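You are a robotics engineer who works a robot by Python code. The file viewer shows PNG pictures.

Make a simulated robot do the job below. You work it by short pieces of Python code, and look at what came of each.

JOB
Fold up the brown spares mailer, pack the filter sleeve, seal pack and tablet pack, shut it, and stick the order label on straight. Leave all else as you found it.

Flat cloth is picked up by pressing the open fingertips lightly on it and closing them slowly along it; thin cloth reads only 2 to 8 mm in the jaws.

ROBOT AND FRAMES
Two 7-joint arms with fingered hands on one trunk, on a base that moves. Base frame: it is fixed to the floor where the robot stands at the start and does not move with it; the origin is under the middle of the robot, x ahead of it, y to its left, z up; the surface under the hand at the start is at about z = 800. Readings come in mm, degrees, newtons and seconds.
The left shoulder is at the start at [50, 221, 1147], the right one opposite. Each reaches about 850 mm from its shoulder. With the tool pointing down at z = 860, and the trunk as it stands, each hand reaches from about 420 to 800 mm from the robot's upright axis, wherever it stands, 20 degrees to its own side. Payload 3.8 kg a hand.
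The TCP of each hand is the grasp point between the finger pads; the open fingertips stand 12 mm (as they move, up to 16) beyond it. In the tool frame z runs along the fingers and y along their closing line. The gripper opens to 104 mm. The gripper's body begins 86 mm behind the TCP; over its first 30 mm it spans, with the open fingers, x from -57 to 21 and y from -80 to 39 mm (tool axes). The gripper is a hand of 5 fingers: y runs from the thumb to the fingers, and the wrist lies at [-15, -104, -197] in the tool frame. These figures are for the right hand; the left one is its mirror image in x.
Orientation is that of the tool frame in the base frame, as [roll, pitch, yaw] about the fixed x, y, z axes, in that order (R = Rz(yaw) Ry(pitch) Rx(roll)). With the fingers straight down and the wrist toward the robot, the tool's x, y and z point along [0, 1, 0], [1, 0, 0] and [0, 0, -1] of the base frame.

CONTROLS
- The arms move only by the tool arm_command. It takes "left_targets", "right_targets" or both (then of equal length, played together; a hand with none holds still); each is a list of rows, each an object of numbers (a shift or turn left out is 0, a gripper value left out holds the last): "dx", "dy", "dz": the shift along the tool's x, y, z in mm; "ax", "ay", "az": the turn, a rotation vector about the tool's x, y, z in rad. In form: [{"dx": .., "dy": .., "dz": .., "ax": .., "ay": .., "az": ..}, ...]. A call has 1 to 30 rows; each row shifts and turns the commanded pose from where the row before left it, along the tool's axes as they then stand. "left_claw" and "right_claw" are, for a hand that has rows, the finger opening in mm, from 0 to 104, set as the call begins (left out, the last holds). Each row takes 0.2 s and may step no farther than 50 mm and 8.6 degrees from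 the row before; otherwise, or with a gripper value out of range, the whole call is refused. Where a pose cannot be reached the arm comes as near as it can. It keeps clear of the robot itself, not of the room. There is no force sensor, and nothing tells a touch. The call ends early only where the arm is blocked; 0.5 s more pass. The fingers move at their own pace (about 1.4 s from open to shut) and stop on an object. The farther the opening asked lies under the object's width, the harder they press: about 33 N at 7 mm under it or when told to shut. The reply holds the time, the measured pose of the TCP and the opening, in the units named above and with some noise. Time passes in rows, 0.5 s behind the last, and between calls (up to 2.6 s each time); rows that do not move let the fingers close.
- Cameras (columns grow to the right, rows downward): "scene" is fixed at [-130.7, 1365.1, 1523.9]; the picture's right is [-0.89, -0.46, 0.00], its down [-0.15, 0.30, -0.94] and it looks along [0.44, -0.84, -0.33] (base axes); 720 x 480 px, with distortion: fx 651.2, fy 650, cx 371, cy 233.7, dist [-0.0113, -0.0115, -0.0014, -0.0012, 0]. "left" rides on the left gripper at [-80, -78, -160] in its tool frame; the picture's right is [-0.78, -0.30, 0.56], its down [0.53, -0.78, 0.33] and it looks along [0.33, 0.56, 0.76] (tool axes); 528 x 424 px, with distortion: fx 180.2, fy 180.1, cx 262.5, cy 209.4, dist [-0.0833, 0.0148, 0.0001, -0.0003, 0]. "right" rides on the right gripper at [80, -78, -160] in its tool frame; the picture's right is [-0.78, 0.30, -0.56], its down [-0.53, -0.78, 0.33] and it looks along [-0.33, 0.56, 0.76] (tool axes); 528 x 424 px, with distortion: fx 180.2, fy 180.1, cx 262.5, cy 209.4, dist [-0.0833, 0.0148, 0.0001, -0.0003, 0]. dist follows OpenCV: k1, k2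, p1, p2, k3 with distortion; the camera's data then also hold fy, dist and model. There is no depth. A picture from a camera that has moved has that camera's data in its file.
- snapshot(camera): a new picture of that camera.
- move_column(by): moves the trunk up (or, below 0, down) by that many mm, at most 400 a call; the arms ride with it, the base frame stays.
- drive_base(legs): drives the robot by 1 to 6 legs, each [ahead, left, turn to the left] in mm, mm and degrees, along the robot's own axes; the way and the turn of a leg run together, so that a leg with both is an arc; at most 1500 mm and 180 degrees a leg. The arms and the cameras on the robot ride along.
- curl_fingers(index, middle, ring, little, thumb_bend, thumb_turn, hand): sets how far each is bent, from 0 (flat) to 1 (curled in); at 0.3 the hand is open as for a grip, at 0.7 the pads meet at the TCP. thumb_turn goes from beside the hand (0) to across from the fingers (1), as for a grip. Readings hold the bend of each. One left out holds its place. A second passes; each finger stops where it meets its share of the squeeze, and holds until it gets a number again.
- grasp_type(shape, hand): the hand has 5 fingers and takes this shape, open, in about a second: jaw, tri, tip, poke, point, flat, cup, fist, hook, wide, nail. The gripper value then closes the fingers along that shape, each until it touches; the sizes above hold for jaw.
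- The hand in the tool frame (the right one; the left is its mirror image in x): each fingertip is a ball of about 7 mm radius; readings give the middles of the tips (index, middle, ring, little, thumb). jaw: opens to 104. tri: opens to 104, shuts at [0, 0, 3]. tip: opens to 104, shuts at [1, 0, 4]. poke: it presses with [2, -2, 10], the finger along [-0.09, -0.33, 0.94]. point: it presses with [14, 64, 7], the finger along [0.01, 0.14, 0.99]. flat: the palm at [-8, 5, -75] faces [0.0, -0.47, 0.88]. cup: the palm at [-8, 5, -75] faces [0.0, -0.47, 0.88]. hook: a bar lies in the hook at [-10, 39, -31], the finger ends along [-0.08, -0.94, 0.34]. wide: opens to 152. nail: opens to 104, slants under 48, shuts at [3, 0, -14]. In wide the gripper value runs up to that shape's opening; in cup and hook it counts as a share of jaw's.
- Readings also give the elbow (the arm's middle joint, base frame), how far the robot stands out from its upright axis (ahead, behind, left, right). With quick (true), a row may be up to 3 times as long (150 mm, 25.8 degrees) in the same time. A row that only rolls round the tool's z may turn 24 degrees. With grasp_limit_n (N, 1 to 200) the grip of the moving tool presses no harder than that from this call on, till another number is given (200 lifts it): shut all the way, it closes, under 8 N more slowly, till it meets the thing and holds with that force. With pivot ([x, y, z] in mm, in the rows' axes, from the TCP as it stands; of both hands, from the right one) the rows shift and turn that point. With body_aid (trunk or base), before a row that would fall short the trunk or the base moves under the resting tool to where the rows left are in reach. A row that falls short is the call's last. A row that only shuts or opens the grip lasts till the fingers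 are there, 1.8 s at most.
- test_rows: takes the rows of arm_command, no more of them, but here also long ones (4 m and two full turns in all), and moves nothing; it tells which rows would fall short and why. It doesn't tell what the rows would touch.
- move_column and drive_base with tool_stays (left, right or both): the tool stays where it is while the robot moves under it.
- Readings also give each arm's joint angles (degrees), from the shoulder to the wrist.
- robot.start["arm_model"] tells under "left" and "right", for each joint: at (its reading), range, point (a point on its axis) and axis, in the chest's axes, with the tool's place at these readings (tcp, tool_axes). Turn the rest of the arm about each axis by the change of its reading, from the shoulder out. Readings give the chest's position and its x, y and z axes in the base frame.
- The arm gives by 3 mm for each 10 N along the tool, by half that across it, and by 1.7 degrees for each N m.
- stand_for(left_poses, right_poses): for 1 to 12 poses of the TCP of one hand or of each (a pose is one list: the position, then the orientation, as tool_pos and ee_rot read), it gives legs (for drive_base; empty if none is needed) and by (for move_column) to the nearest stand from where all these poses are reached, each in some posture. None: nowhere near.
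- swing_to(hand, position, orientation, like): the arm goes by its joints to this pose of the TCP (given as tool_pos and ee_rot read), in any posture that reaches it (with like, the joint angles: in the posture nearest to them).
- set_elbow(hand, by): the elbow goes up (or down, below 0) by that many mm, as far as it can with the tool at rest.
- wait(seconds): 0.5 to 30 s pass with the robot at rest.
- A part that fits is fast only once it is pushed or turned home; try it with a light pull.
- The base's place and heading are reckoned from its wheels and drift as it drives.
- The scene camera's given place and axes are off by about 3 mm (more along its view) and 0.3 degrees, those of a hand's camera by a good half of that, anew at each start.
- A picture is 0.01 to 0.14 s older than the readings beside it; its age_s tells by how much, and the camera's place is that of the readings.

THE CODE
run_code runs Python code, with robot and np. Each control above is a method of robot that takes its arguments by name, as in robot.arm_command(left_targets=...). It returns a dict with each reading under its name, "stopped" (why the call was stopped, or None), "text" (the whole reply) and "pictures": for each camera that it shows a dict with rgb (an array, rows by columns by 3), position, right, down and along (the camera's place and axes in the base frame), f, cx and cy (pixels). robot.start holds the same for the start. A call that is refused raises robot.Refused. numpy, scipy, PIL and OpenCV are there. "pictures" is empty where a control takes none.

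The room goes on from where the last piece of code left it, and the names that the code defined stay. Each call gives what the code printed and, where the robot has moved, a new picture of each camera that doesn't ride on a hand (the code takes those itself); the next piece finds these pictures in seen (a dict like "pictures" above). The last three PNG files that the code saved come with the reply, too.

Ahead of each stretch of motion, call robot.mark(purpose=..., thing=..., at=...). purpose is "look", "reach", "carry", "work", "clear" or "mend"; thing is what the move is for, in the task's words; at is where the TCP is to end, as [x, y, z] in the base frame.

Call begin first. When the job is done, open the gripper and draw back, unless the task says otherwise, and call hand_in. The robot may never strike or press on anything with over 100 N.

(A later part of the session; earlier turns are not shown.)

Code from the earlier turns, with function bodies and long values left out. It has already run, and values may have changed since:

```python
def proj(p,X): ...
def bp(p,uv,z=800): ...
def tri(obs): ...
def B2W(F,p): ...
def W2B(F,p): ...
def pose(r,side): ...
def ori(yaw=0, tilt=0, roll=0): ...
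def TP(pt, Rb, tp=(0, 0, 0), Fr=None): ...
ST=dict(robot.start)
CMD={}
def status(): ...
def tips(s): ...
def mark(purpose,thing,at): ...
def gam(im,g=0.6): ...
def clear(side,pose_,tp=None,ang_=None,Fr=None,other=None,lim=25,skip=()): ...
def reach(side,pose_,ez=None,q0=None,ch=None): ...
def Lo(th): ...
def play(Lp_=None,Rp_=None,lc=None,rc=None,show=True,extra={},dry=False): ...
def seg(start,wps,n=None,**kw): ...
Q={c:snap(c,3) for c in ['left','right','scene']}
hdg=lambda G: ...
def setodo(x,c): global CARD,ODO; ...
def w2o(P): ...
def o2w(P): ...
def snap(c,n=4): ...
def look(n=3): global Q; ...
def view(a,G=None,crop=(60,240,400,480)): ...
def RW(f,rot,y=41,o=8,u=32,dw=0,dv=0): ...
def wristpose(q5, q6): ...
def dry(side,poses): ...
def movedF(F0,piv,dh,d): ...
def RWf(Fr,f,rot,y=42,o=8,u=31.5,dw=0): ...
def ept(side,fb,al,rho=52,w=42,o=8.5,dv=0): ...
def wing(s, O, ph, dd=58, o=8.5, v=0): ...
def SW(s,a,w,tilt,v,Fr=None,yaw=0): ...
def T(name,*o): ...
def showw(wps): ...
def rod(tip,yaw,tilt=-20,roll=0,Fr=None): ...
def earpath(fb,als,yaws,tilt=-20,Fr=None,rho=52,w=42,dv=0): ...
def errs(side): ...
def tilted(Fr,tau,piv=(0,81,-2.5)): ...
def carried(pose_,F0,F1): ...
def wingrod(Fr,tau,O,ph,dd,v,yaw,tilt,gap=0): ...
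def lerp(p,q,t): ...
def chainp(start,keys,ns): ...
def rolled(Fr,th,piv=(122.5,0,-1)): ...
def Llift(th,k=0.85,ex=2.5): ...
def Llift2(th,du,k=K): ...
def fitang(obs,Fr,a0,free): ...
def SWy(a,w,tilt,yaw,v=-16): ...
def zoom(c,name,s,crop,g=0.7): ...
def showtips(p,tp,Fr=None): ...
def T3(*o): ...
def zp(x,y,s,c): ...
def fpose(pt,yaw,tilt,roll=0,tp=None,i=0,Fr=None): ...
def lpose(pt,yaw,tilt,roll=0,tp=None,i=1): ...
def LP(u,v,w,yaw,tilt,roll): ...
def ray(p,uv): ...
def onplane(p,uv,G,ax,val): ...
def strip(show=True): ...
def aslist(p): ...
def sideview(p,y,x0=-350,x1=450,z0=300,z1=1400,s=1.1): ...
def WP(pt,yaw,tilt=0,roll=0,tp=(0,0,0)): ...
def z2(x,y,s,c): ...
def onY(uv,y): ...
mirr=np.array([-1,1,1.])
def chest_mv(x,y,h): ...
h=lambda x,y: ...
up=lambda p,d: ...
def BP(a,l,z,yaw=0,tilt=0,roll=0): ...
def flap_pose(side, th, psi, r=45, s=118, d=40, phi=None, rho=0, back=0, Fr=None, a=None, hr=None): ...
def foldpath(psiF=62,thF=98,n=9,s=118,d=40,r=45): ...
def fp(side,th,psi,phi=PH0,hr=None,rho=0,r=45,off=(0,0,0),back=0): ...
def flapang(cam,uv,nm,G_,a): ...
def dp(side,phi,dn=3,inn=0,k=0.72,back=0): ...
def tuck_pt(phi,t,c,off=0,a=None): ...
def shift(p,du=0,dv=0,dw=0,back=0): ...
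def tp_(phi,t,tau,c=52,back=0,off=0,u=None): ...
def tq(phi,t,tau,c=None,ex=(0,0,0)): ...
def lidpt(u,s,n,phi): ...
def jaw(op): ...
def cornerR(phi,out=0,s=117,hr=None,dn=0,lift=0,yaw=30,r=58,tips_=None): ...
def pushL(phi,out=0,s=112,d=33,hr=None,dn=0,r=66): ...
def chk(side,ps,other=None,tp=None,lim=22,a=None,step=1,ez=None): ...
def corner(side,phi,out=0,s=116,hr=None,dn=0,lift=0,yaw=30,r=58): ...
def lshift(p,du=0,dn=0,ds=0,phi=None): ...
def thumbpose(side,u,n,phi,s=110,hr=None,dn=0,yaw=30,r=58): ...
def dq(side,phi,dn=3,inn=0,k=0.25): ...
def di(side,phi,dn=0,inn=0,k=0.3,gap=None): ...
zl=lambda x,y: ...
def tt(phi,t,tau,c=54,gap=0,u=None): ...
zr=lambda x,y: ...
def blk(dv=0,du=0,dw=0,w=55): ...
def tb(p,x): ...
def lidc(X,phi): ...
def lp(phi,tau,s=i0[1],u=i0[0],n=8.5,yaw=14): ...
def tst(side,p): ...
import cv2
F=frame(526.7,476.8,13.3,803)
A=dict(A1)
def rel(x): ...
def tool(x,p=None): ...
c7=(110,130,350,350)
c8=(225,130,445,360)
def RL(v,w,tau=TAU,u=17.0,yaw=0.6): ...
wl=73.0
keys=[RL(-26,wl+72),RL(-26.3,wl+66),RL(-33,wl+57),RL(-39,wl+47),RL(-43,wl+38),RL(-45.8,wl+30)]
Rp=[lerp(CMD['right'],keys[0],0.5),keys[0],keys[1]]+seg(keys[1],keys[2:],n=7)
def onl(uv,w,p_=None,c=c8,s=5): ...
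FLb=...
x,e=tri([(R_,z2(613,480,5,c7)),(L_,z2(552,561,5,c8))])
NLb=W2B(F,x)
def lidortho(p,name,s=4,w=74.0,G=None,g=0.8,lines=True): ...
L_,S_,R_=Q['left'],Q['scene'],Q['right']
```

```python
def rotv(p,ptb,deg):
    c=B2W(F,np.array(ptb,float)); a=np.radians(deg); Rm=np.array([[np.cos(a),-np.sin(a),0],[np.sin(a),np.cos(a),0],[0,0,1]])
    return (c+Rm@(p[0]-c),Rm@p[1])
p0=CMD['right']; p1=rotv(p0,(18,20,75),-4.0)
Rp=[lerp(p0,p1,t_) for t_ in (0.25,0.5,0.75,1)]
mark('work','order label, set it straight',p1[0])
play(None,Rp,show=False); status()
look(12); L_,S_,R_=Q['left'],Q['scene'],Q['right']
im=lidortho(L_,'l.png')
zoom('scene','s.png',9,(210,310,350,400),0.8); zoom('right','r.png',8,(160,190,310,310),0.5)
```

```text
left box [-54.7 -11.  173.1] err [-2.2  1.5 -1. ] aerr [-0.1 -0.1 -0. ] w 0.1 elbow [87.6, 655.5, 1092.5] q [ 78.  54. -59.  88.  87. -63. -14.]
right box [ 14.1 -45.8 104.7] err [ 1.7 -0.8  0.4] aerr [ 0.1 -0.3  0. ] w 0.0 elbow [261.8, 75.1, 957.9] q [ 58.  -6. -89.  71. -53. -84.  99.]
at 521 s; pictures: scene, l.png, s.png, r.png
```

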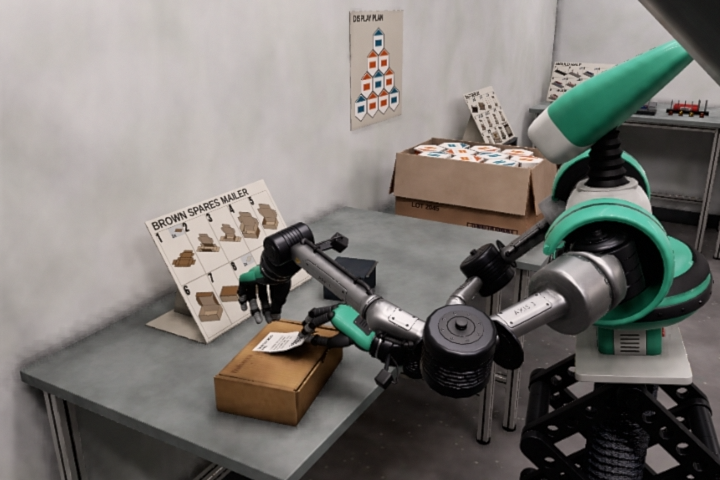

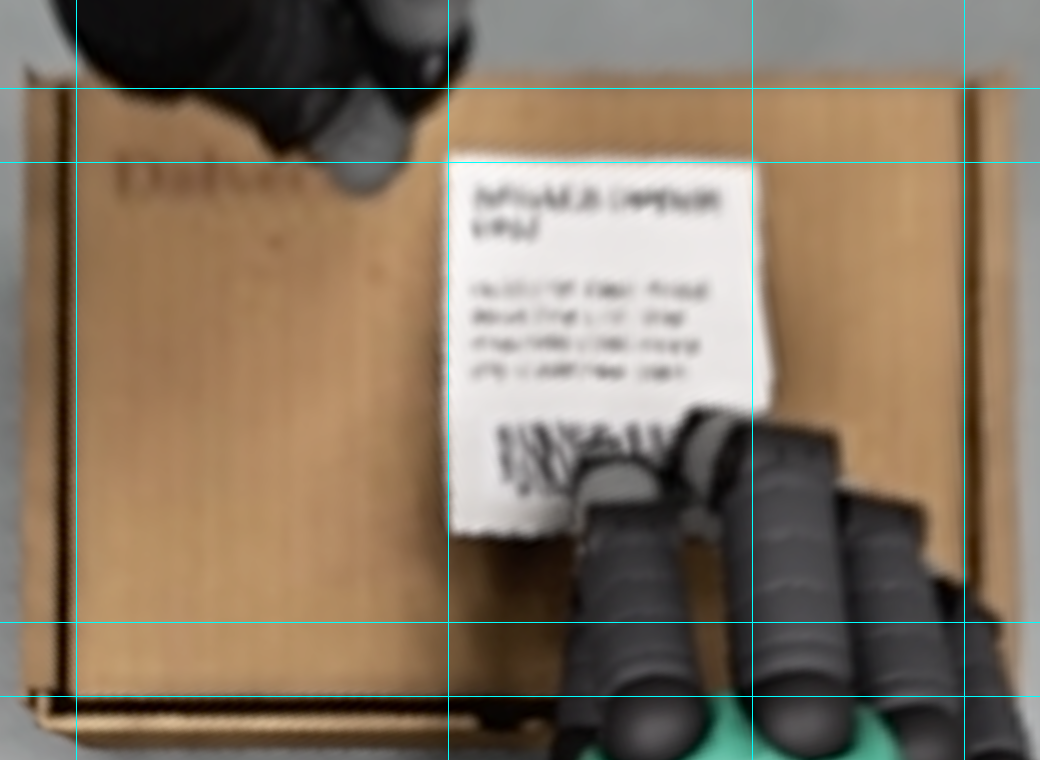

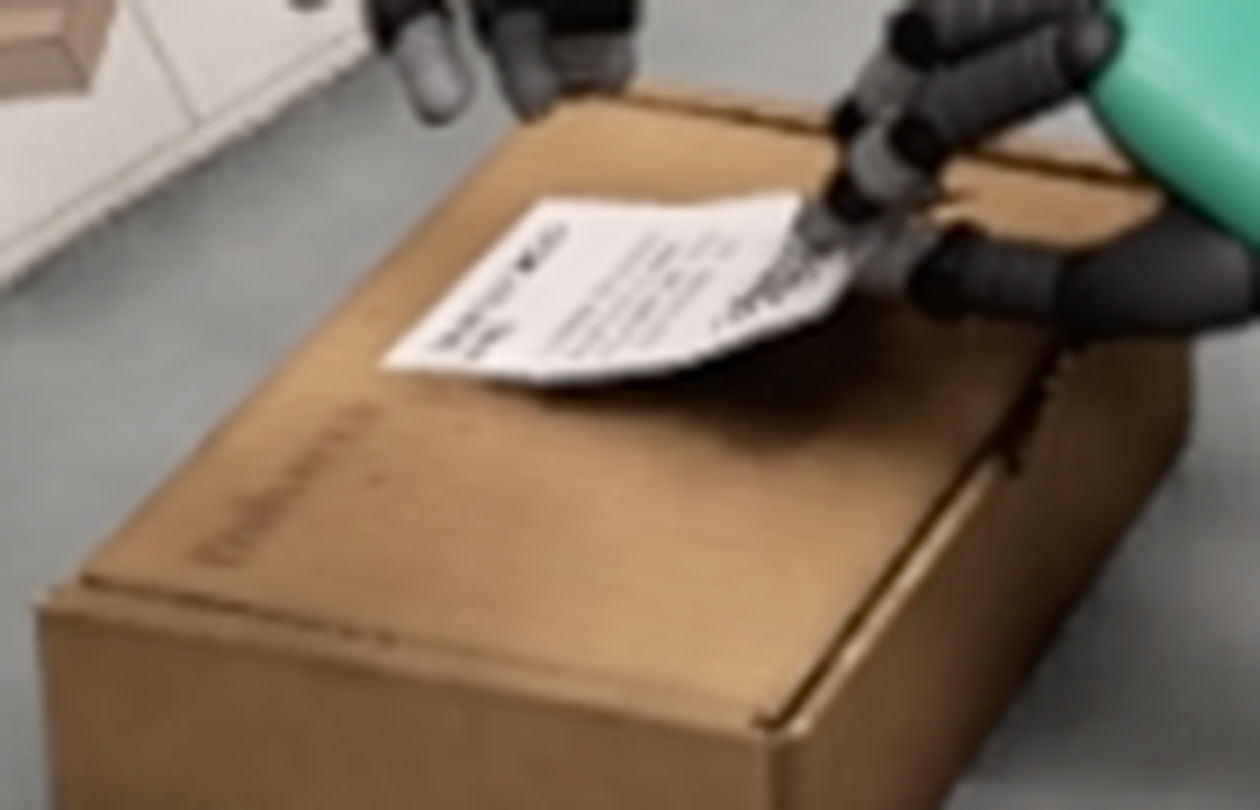

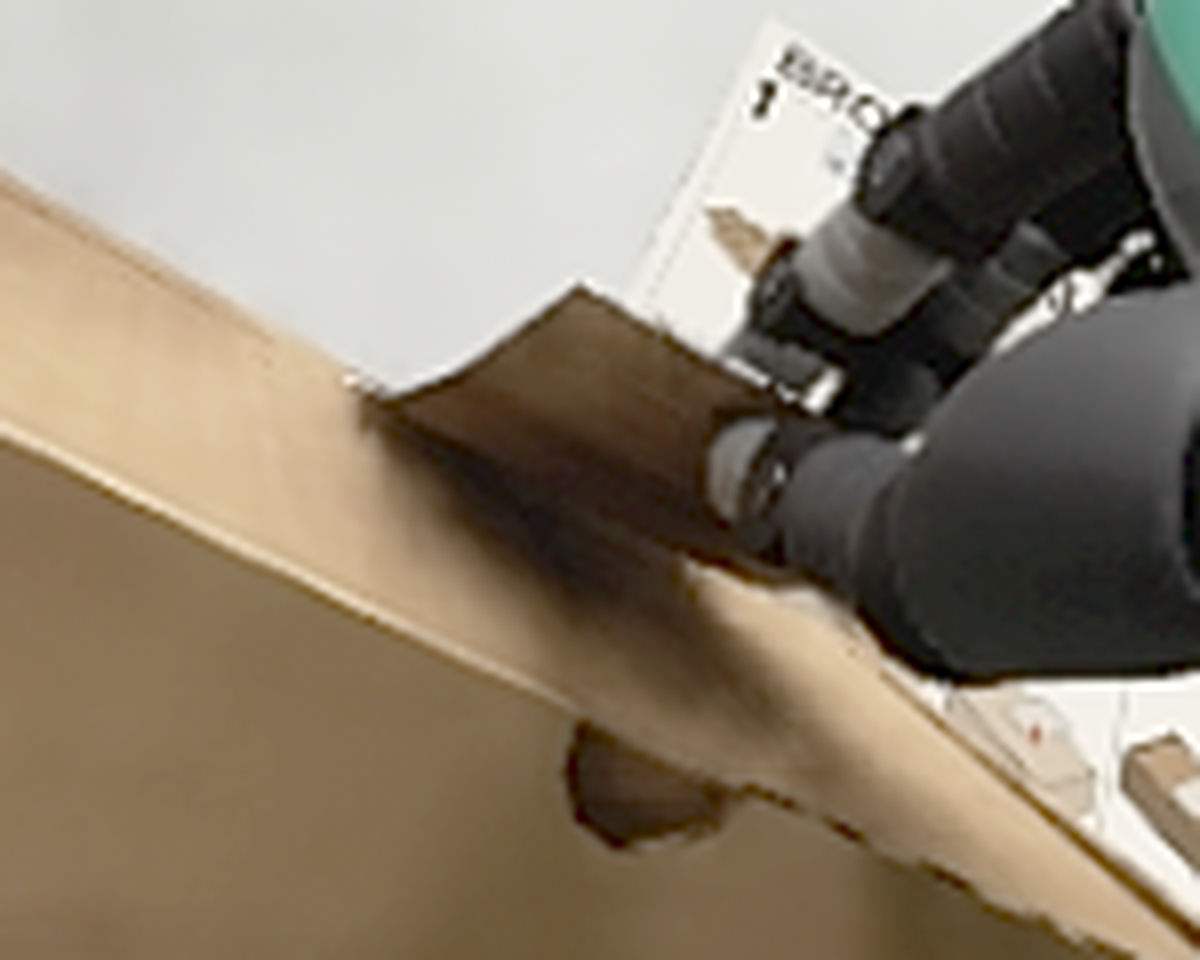

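```python
def edgefit(im,kind,a0,a1,b0,b1,sign,s=4,ch=2,mode='grad'):
    # kind 'h': edge v(u) for u in a0..a1 searched in v b0..b1 ; kind 'v': edge u(v)
    g=cv2.GaussianBlur(im[:,:,ch].astype(float),(0,0),1.5)
    pts=[]
    for a in np.arange(a0,a1,1.0):
        bs=np.arange(b0,b1,1/s)
        if kind=='h': prof=g[np.round((95-bs)*s).astype(int),int(round((a+130)*s))]
        else: prof=g[int(round((95-a)*s)),np.round((bs+130)*s).astype(int)]
        d=sign*np.gradient(prof) if mode=='grad' else (prof.max()-prof)
        d=np.clip(d-0.5*d.max(),0,None)
        pts.append((a,(d*bs).sum()/d.sum()))
    pts=np.array(pts); k,c=np.polyfit(pts[:,0],pts[:,1],1)
    ang=np.degrees(np.arctan(k))*(1 if kind=='h' else -1)
    return round(ang,2),round(float(k*pts[:,0].mean()+c),1),round(float(np.std(pts[:,1]-k*pts[:,0]-c)),2)
print('label far',edgefit(im,'h',-12,52,49,64,-1))
print('label left',edgefit(im,'v',25,52,-25,-12,1),'right',edgefit(im,'v',28,50,52,66,-1))
print('lid front',edgefit(im,'h',-105,-15,-83,-74,1,ch=0))
print('lid left gap',edgefit(im,'v',-72,62,-120,-108,1,ch=0,mode='min'),'right gap',edgefit(im,'v',-40,68,107,119,1,ch=0,mode='min'))
print('hinge',edgefit(im,'h',0,105,70,84,1,ch=2))
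```

```text
label far (np.float64(-1.05), 55.5, 0.27)
label left (np.float64(-0.98), -18.8, 0.08) right (np.float64(1.51), 59.6, 0.19)
lid front (np.float64(0.2), -79.3, 0.1)
lid left gap (np.float64(-0.03), -114.4, 0.08) right gap (np.float64(0.26), 113.0, 0.1)
hinge (np.float64(0.5), 77.0, 0.3)
at 521 s; pictures: none, as the robot has not moved
```

```python
t10=jaw(10)*mirr; print(t10)
YL=-15
def surf(v): return 73.3+(v-73)*0.0184+0.3
def dab(u,v,d,yaw=YL,tilt=0):
    # middle between index and middle tips at (u,v); d = height of the tips' lowest point over the lid
    return TP((u,v,surf(v)+7+d),ori(yaw,tilt),(t10[0]+t10[1])/2,F)
pRn=rotv(CMD['right'],(18,20,75),0.9)
for (u,v) in ((20,46),(-3,47),(43,47),(-3,-52),(43,-52)):
    p=dab(u,v,0); print(u,v,[tb(p,x) for x in t10[[0,1,2,4]]],reach('left',p,1070))
w1=dab(5,42,45,-22,2); w2=dab(20,46,12)
Lp=seg(CMD['left'],[w1,w2],n=7)+[dab(20,46,5),dab(20,46,0),dab(20,46,-3),dab(20,46,-3)]
print(dry('left',Lp))
chk('left',Lp+[dab(-3,47,0),dab(43,47,0)],other=[pRn],tp=t10,a=A,lim=50)
```

```text
[[ -6.1  12.2   4.1]
 [ 11.1  12.1   4.2]
 [ 27.2  12.6  -0.1]
 [ 42.2  14.5 -12. ]
 [ -0.  -13.    3.1]]
20 46 [array([28.3, 43.8, 80.1]), array([11.7, 48.2, 80.1]), array([-3.7, 52.9, 84.3]), array([15.9, 21.1, 81.1])] q [ 79  38 -71  80  57 -61  28] e 0/0 el [ 154.  604. 1070.]
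-3 47 [array([ 5.3, 44.8, 80.2]), array([-11.3,  49.2,  80.1]), array([-26.7,  53.9,  84.3]), array([-7.1, 22.1, 81.2])] q [ 78  40 -70  80  59 -60  26] e 0/0 el [ 144.  612. 1070.]
43 47 [array([51.3, 44.8, 80.2]), array([34.7, 49.2, 80.1]), array([19.3, 53.9, 84.3]), array([38.9, 22.1, 81.2])] q [ 80  35 -72  80  56 -61  31] e 0/0 el [ 164.  593. 1070.]
-3 -52 [array([  5.3, -54.2,  78.3]), array([-11.3, -49.8,  78.3]), array([-26.7, -45.1,  82.5]), array([ -7.1, -76.9,  79.3])] q [ 72  55 -69 108  53 -64  39] e 0/0 el [  78.  655. 1070.]
43 -52 [array([ 51.3, -54.2,  78.3]), array([ 34.7, -49.8,  78.3]), array([ 19.3, -45.1,  82.5]), array([ 38.9, -76.9,  79.3])] q [ 76  49 -74 107  50 -66  45] e 0/0 el [ 108.  639. 1070.]
every row is in reach
1 [-46.  -8. 169.] [ 78  53 -60  88  84 -62 -10] 0 el [-271. -382.  288.] 
2 [-34.   2. 159.] [ 79  51 -62  88  79 -61  -3] 0 el [-262. -373.  285.] 
3 [-21.  11. 148.] [ 79  48 -63  87  74 -61   4] 0 el [-252. -363.  282.] otherhand:thumb 45
4 [ -9.  21. 138.] [ 79  45 -65  85  68 -61  11] 0 el [-240. -353.  280.] otherhand:thumb 38
5 [  4.  30. 127.] [ 80  41 -66  83  64 -62  18] 0 el [-226. -343.  277.] b:middle 49,ring 50 | lid:middle 42,index 42,thumb 42 | otherhand:thumb 36
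6 [ 14.  32. 106.] [ 79  39 -68  82  59 -62  25] 0 el [-215. -337.  270.] b:middle 31,ring 31,index 34 | lid:middle 22,index 22,thumb 22 | otherhand:thumb 31
7 [19. 34. 96.] [ 79  37 -69  81  57 -63  28] 0 el [-209. -333.  267.] b:middle 22,ring 23,index 26 | lid:middle 11,index 11,thumb 12 | otherhand:thumb 28
8 [19. 34. 89.] [ 78  37 -69  81  56 -62  28] 0 el [-208. -334.  265.] b:middle 17,ring 17,index 21 | lid:middle 4,index 4,thumb 5 | otherhand:thumb 26,flange 48
9 [19. 34. 84.] [ 78  37 -69  80  56 -61  28] 0 el [-208. -334.  263.] b:middle 13,ring 13,index 17 | lid:middle -1,index -1,thumb 0 | otherhand:thumb 25,flange 43
10 [19. 34. 81.] [ 77  37 -69  80  56 -61  28] 0 el [-208. -335.  262.] b:middle 10,ring 11,index 15 | lid:middle -4,index -4,thumb -3 | otherhand:thumb 25,flange 41
11 [19. 34. 81.] [ 77  37 -69  80  56 -61  28] 0 el [-208. -335.  262.] b:middle 10,ring 11,index 15 | lid:middle -4,index -4,thumb -3 | otherhand:thumb 25,flange 41
12 [-4. 35. 84.] [ 77  40 -69  80  58 -60  25] 0 el [-219. -342.  264.] b:middle 12,ring 13,index 16 | lid:middle -1,index -1,thumb 0 | otherhand:thumb 29
13 [42. 35. 84.] [ 78  34 -70  80  55 -62  30] 0 el [-195. -327.  262.] b:middle 12,ring 13,index 16 | lid:middle -1,index -1,thumb 0 | dR:index 50 | otherhand:thumb 26,flange 39
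at 521 s; pictures: scene
```

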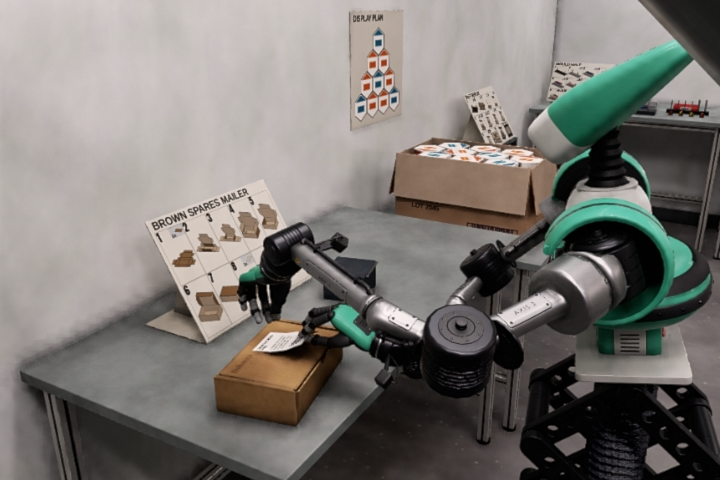

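```python
Lp=seg(CMD['left'],[w1,w2],n=7)
Rp=[lerp(CMD['right'],pRn,t_) for t_ in (0.5,1)]+[pRn]*5
mark('reach','order label, far end',dab(20,46,0)[0])
play(Lp,Rp,lc=10,show=False); status()
look(12); L_,S_,R_=Q['left'],Q['scene'],Q['right']
print(tips('left'))
im=lidortho(L_,'l.png'); zoom('left','l2.png',2,None)
zoom('scene','s.png',9,(210,300,350,400),0.8)
```

```text
left box [19.6 34.1 95.2] err [ 0.3  0.5 -1. ] aerr [ 0.2 -0.1  0.1] w 7.7 elbow [153.5, 601.7, 1069.5] q [ 78.  38. -68.  81.  56. -62.  28.]
right box [ 15.3 -45.2 103. ] err [ 1.8 -0.2 -1.3] aerr [-0.  -0.3 -0.2] w 0.0 elbow [261.6, 70.5, 959.7] q [ 58.  -5. -89.  72. -53. -84.  99.]
[[ 28.6  44.6  91.2]
 [ 12.   48.9  90.8]
 [ -3.4  52.5  94.2]
 [-17.6  59.9 107.4]
 [ 16.8  22.6  92.8]]
at 523 s; pictures: scene, l.png, l2.png, s.png
```

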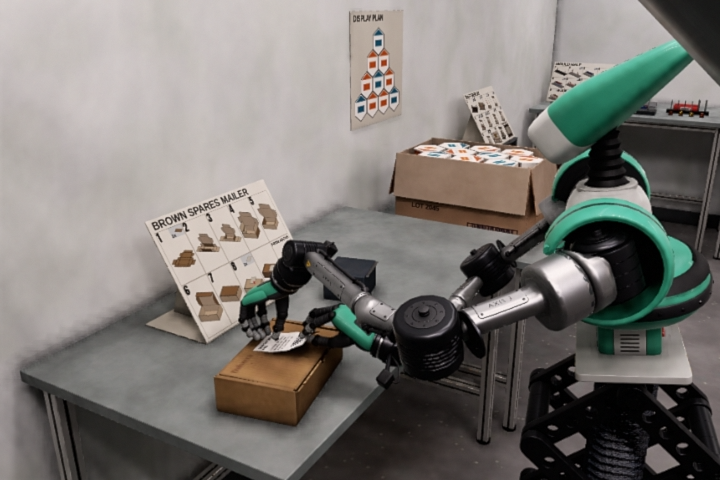

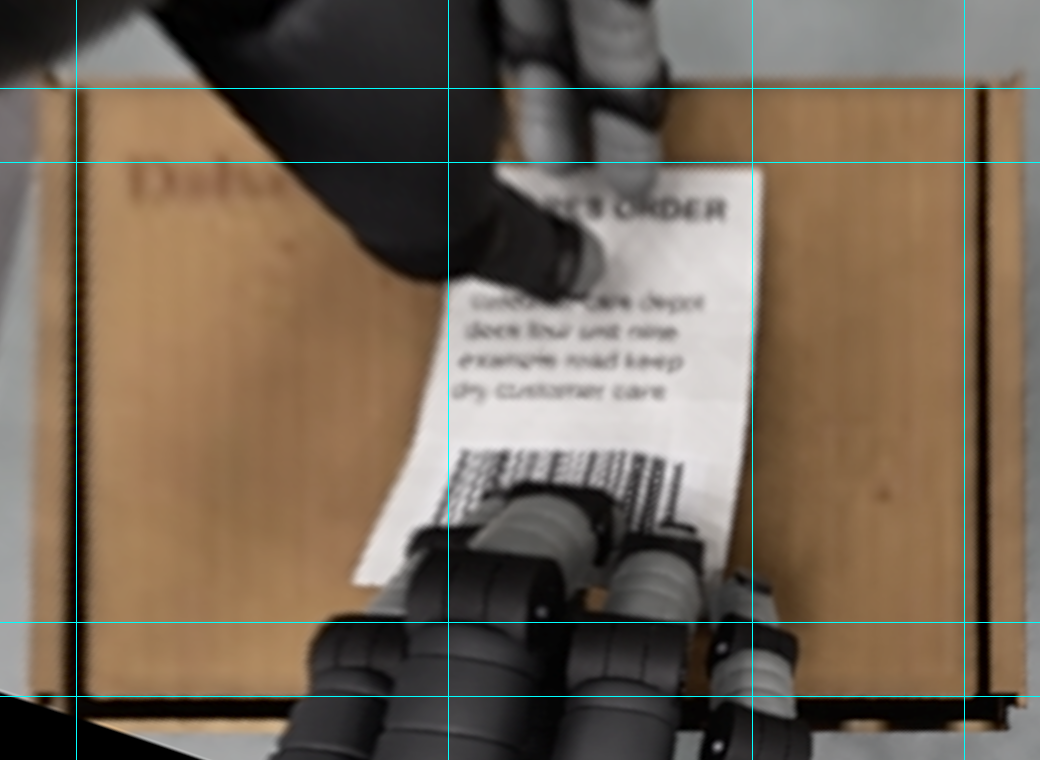

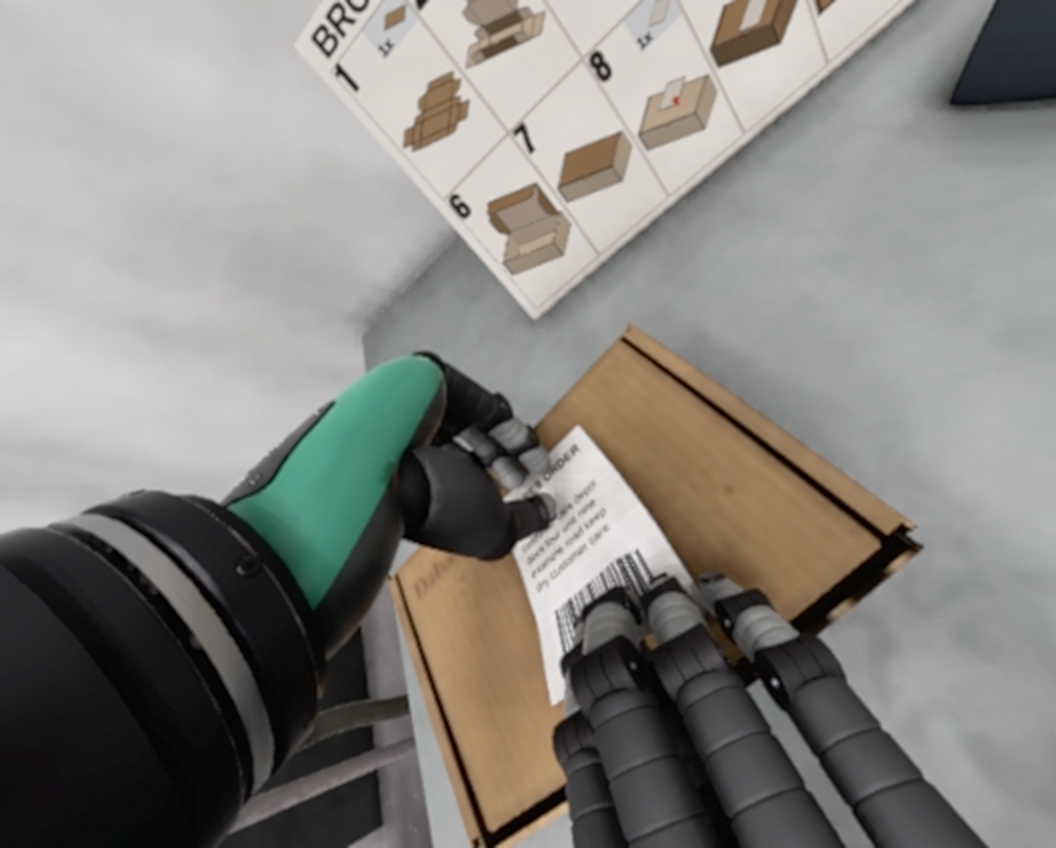

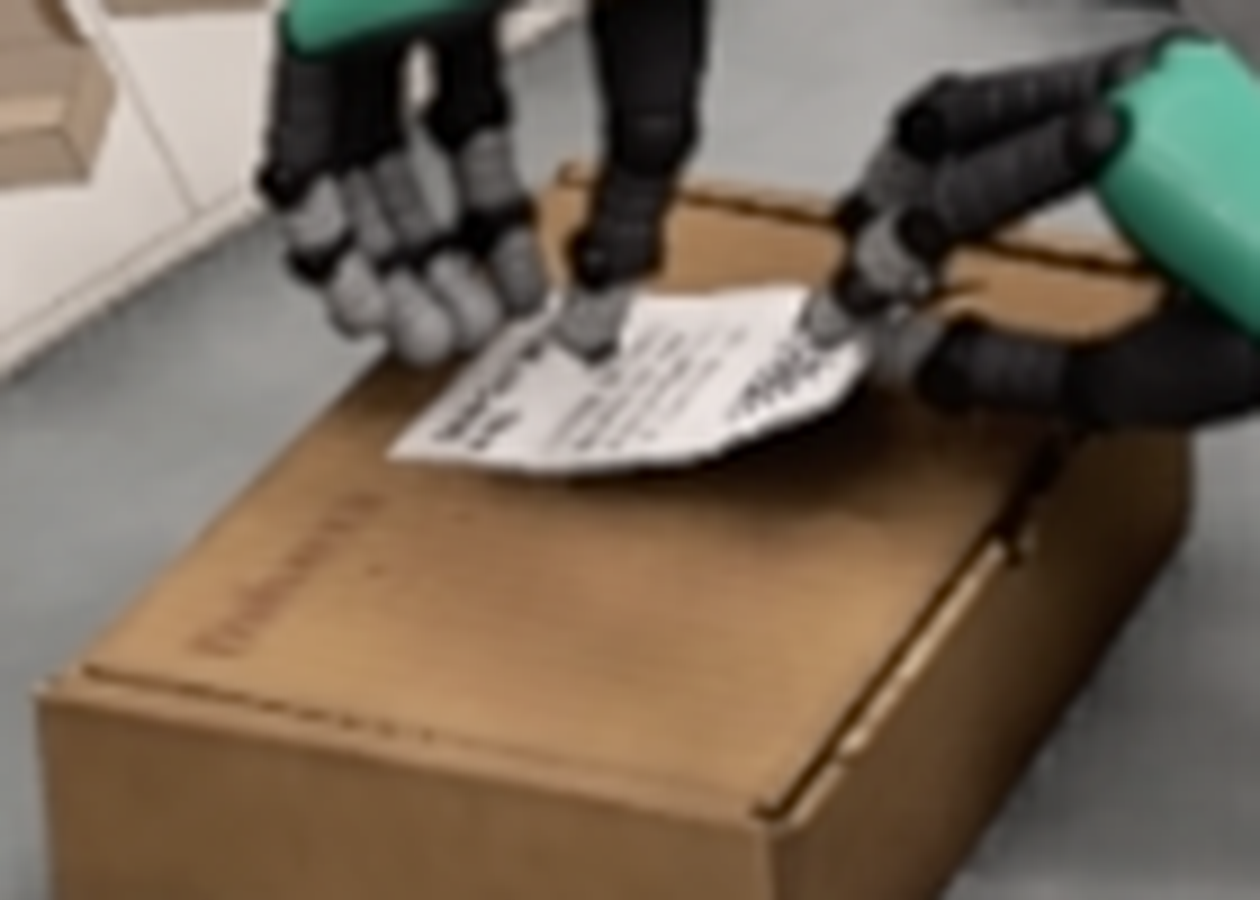

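```python
print('label far',edgefit(im,'h',37,57,47,60,-1), edgefit(im,'h',-2,5,47,60,-1))
print('label right',edgefit(im,'v',25,50,54,66,-1))
print('lid front',edgefit(im,'h',-103,-60,-84,-74,1,ch=0),edgefit(im,'h',78,108,-84,-74,1,ch=0))
print('lid left gap',edgefit(im,'v',-72,62,-118,-105,1,ch=0,mode='min'),'right gap',edgefit(im,'v',-70,68,109,121,1,ch=0,mode='min'))
print('hinge',edgefit(im,'h',45,105,69,82,1,ch=2),edgefit(im,'h',-105,-90,69,82,1,ch=2))
```

```text
label far (np.float64(-0.82), 53.1, 0.03) (np.float64(-9.44), 53.1, 0.07)
label right (np.float64(-2.49), 59.9, 0.05)
lid front (np.float64(0.16), -79.5, 0.07) (np.float64(-0.29), -79.4, 0.06)
lid left gap (np.float64(-0.33), -110.8, 0.08) right gap (np.float64(0.15), 115.5, 0.04)
hinge (np.float64(0.5), 75.3, 0.08) (np.float64(1.39), 75.1, 0.11)
at 523 s; pictures: none, as the robot has not moved
```

```python
mark('work','order label, press the far end on',dab(22,44,-3)[0])
play([dab(21.5,44.5,5),dab(22,44,0),dab(22,44,-3),dab(22,44,-3)],None,show=False); status()
look(6); L_,S_,R_=Q['left'],Q['scene'],Q['right']
print(tips('left'),ST['left_fingertips'])
im=lidortho(L_,'l.png'); zoom('right','r.png',6,(140,150,320,310),0.6)
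zoom('scene','s.png',9,(210,300,350,400),0.8)
```

```text
left box [21.5 33.6 85.2] err [0.2 1.9 4. ] aerr [ 0.5 -0.1 -0.1] w 9.3 elbow [151.1, 599.9, 1058.9] q [ 77.  38. -68.  81.  55. -61.  28.]
right box [ 15.8 -45.3 102.9] err [ 2.3 -0.3 -1.4] aerr [-0.  -0.2  0. ] w 0.0 elbow [261.6, 70.5, 959.7] q [ 58.  -5. -89.  72. -53. -84.  99.]
[[ 30.5  42.1  81.4]
 [ 14.   48.4  80.9]
 [ -1.4  52.1  84.3]
 [-15.6  59.4  97.5]
 [ 18.2  21.1  81.4]] [[-6.5, 10.6, 3.9], [11.1, 12.3, 4.4], [26.9, 11.9, 1.0], [42.5, 15.4, -12.2], [-0.1, -12.9, 3.7]]
at 524 s; pictures: scene, l.png, r.png, s.png
```

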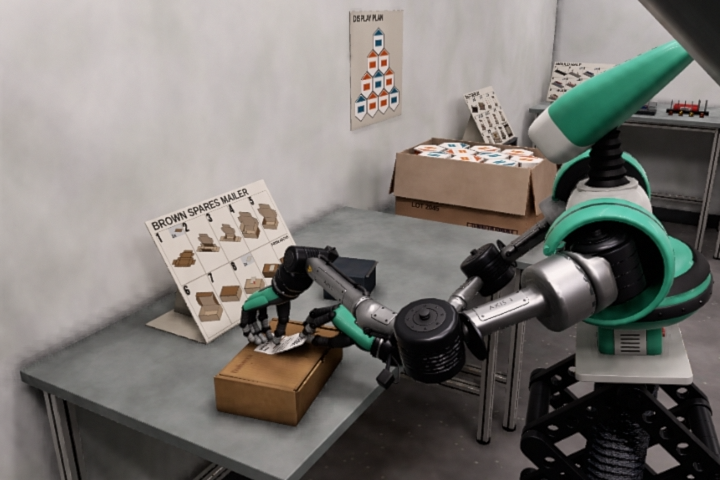

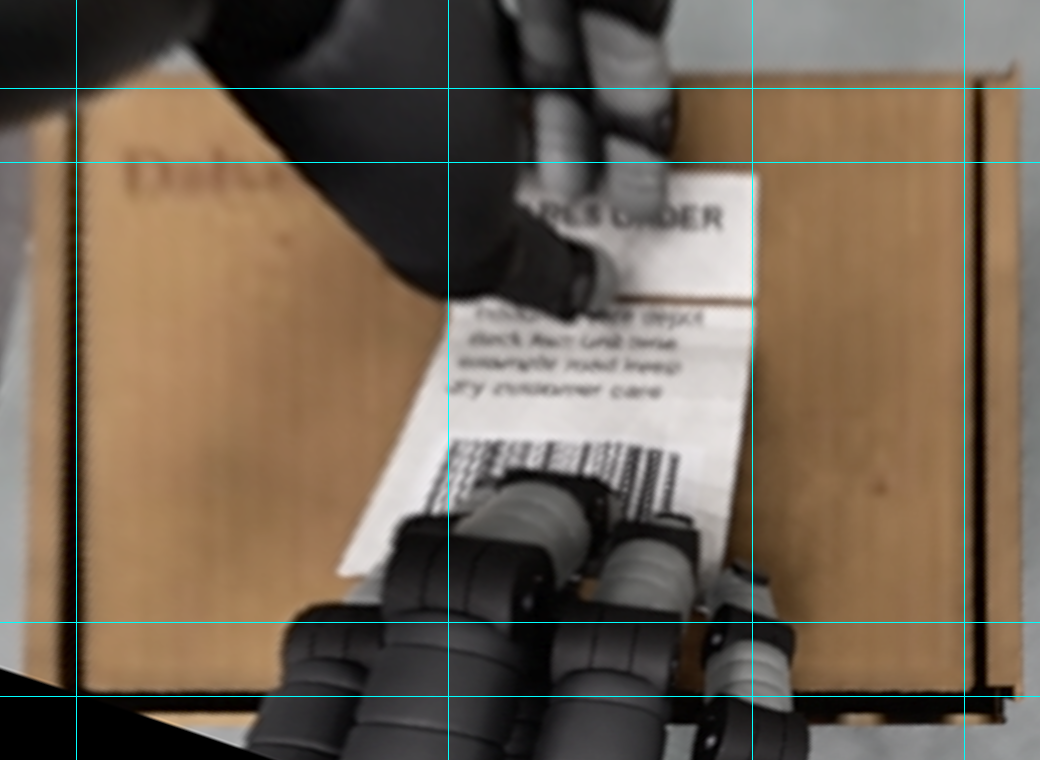

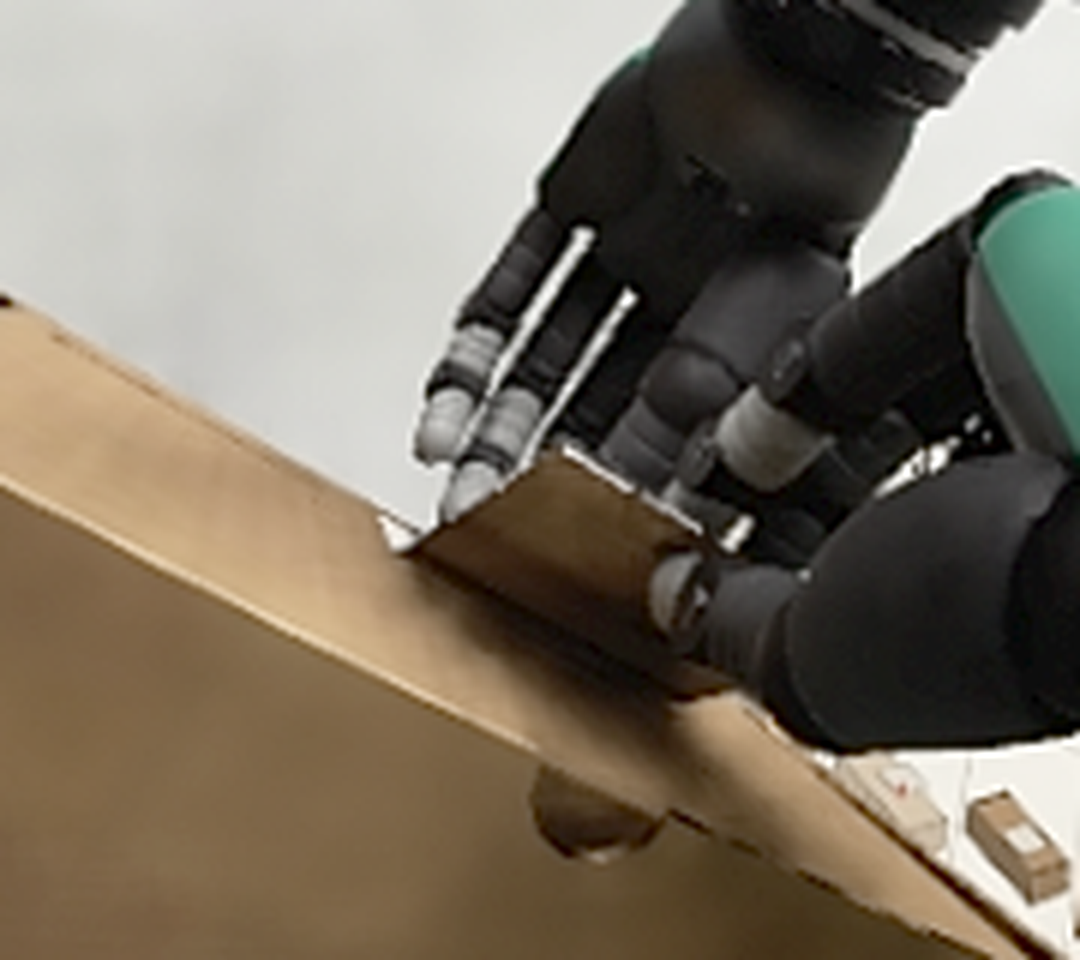

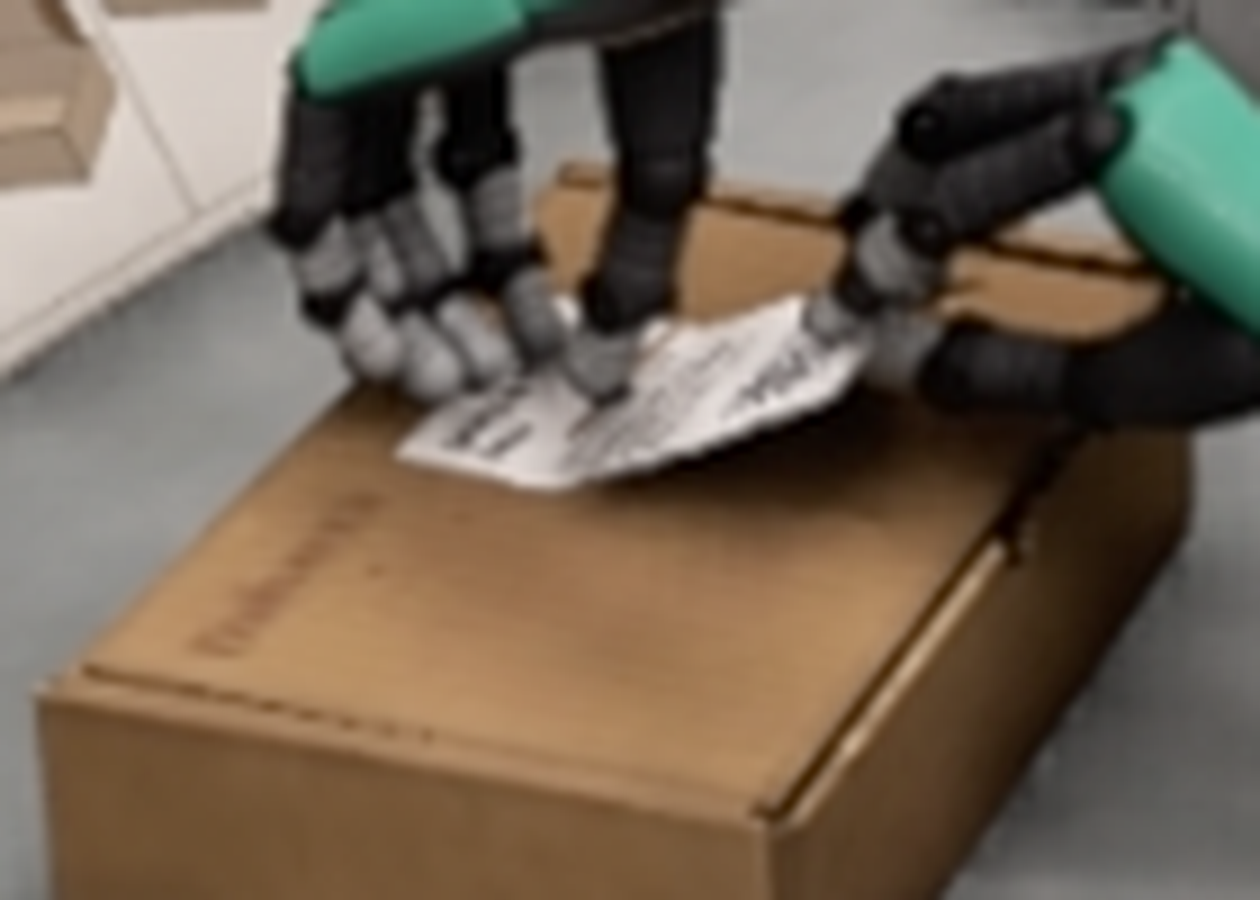

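```python
mark('work','order label, press on',dab(0,45,-2)[0])
play([dab(22,44,3),dab(16,45,9),dab(5,46,9)],None,show=False); status()
look(8); L_,S_,R_=Q['left'],Q['scene'],Q['right']
im=lidortho(L_,'l.png'); zoom('right','r.png',6,(140,150,320,310),0.6)
zoom('scene','s.png',9,(210,300,350,400),0.8)
print('label far',edgefit(im,'h',25,56,46,60,-1))
print('label right',edgefit(im,'v',24,48,54,66,-1))
print('lid front',edgefit(im,'h',-103,-75,-84,-74,1,ch=0),edgefit(im,'h',78,108,-84,-74,1,ch=0))
print('right gap',edgefit(im,'v',-70,68,109,121,1,ch=0,mode='min'),'hinge',edgefit(im,'h',35,105,69,82,1,ch=2))
```

```text
left box [ 5.  33.9 93.4] err [0.7 0.2 0.2] aerr [ 0.3 -0.1 -0.1] w 11.3 elbow [147.3, 609.9, 1069.9] q [ 78.  39. -69.  81.  58. -61.  26.]
right box [ 15.4 -45.2 103. ] err [ 1.9 -0.1 -1.3] aerr [-0.  -0.2 -0.1] w 0.0 elbow [263.7, 73.1, 956.8] q [ 58.  -5. -89.  72. -53. -84.  99.]
label far (np.float64(-1.43), 50.3, 0.1)
label right (np.float64(-1.74), 57.6, 0.07)
lid front (np.float64(0.37), -79.4, 0.05) (np.float64(-0.2), -79.1, 0.09)
right gap (np.float64(0.19), 113.2, 0.05) hinge (np.float64(0.44), 75.5, 0.09)
at 526 s; pictures: scene, l.png, r.png, s.png
```

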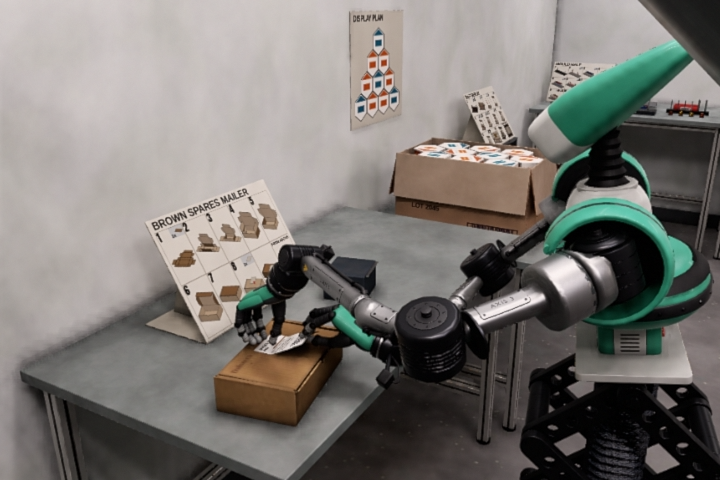

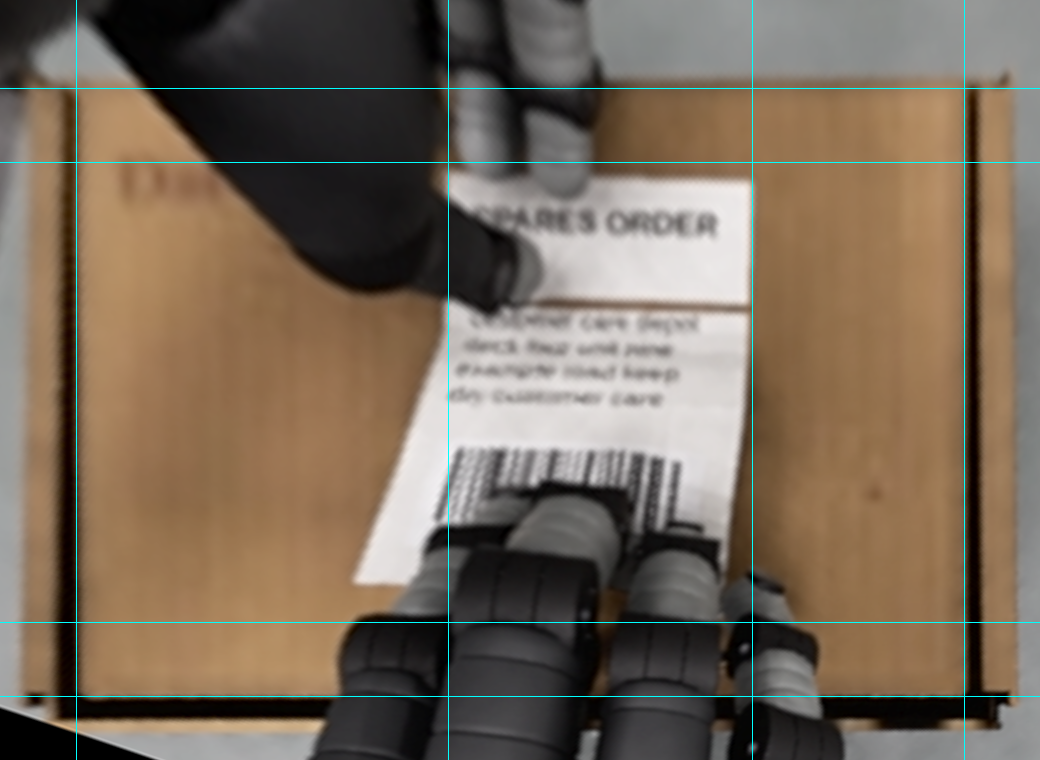

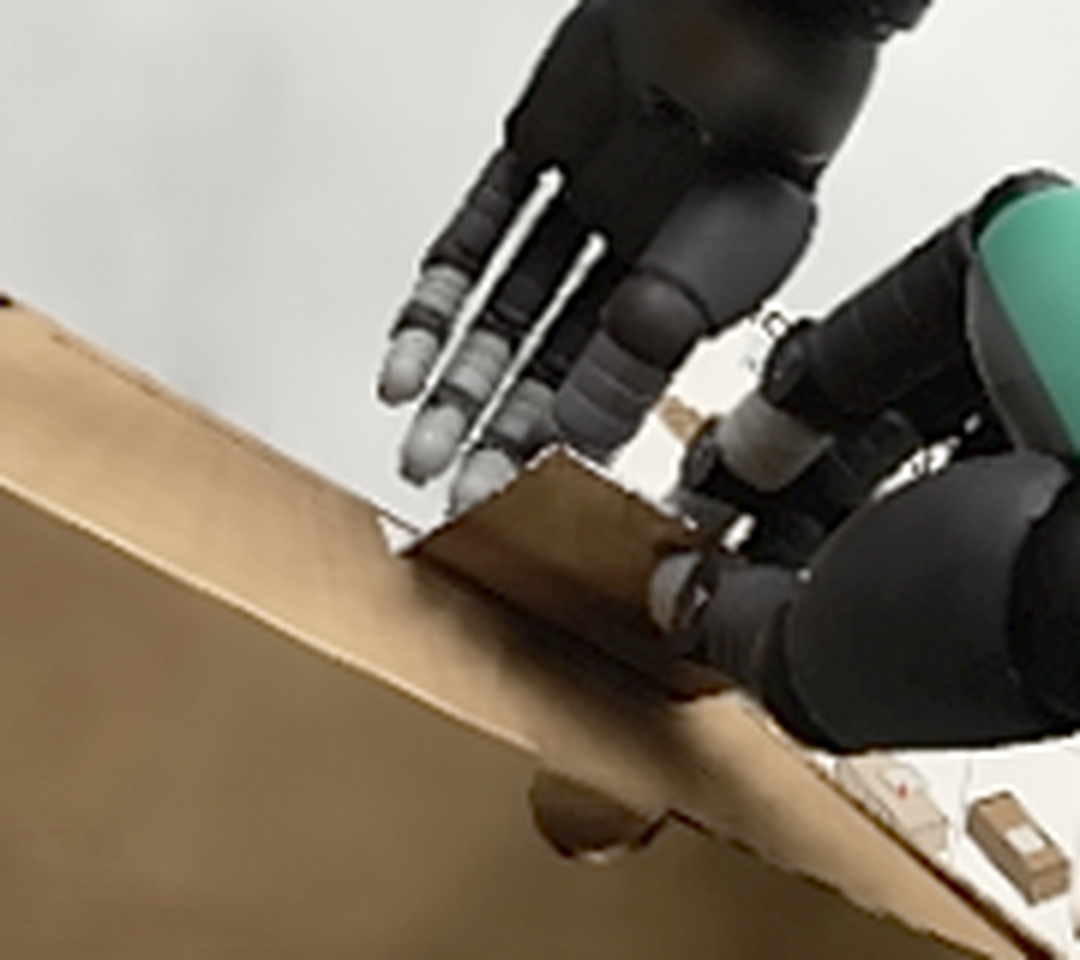

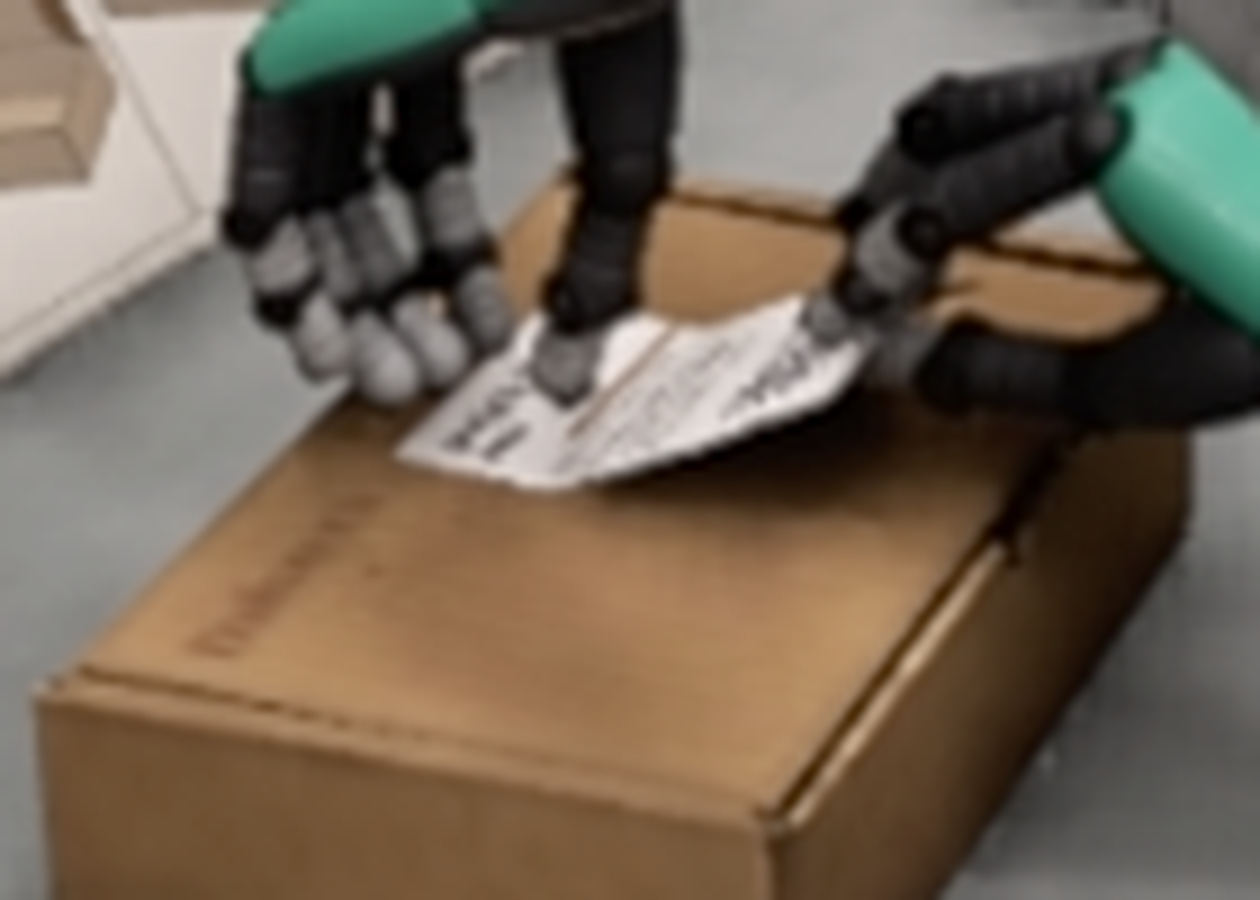

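```python
p0=CMD['right']
Rrest=TP((140,-165,120),ori(8,60),(0,0,0),F)
Rp=[shift(p0,0,0,2),shift(p0,0,-3,4),shift(p0,0,-12,4),shift(p0,0,-26,5),shift(p0,2,-44,7)]
Rp+=seg(Rp[-1],[shift(p0,25,-80,12),Rrest],n=6)
d_=dry('right',Rp); print(d_)
chk('right',Rp,other=[CMD['left']],tp=jaw(14),a=A,lim=25)
print(clear('left',dab(43,-55,0),t10,A,F,other=(Rrest,jaw(14)),lim=80))
```

```text
every row is in reach
1 [ 13. -45. 106.] [ 58  -5 -89  72 -53 -84  99] 0 el [ 332. -350.  155.] f:thumb 7 | lid:thumb 5 | t:thumb 7 | otherhand:index 22
2 [ 13. -48. 108.] [ 58  -5 -89  73 -53 -84  98] 0 el [ 333. -350.  155.] f:thumb 8 | lid:thumb 8 | t:thumb 9 | otherhand:index 24
3 [ 13. -57. 108.] [ 57  -5 -89  74 -53 -85  98] 0 el [ 336. -351.  153.] f:thumb 6 | lid:thumb 8 | t:thumb 8
4 [ 13. -71. 109.] [ 56  -4 -90  77 -54 -87  96] 0 el [ 339. -353.  149.] f:thumb 9 | lid:thumb 14 | t:thumb 14
5 [ 15. -89. 111.] [ 56  -3 -90  81 -55 -90  95] 0 el [ 344. -356.  145.] f:thumb 16 | lid:thumb 21 | t:thumb 21
6 [  24. -102.  113.] [ 55  -1 -91  85 -55 -91  93] 0 el [ 354. -357.  142.] f:thumb 23
7 [  41. -126.  116.] [ 54   3 -92  93 -56 -94  91] 0 el [ 375. -360.  136.] 
8 [  69. -137.  117.] [ 54  11 -93 103 -55 -93  90] 0 el [ 415. -360.  137.] 
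9 [  98. -148.  118.] [ 55  19 -94 112 -54 -91  90] 0 el [ 455. -363.  143.] 
10 [ 126. -159.  119.] [ 55  27 -95 120 -53 -89  91] 0 el [ 494. -371.  152.] 
11 [ 140. -165.  120.] [ 55  31 -95 123 -53 -87  92] 0 el [ 514. -376.  159.] 
table:middle 74,index 74,thumb 74 | base:middle 70,index 70,thumb 71 | f:thumb 0,index 22,middle 26 | fR:index 58,thumb 73,middle 74 | lid:middle -1,index -1,thumb 0 | t:thumb 0,index 15,middle 19 | dR:index 50,thumb 64,middle 66 | sR:index 59,thumb 74,middle 75 | rR:index 53,thumb 67,middle 69 | iR:index 53,thumb 67,middle 69 | otherhand:cam 56
at 526 s; pictures: scene
```

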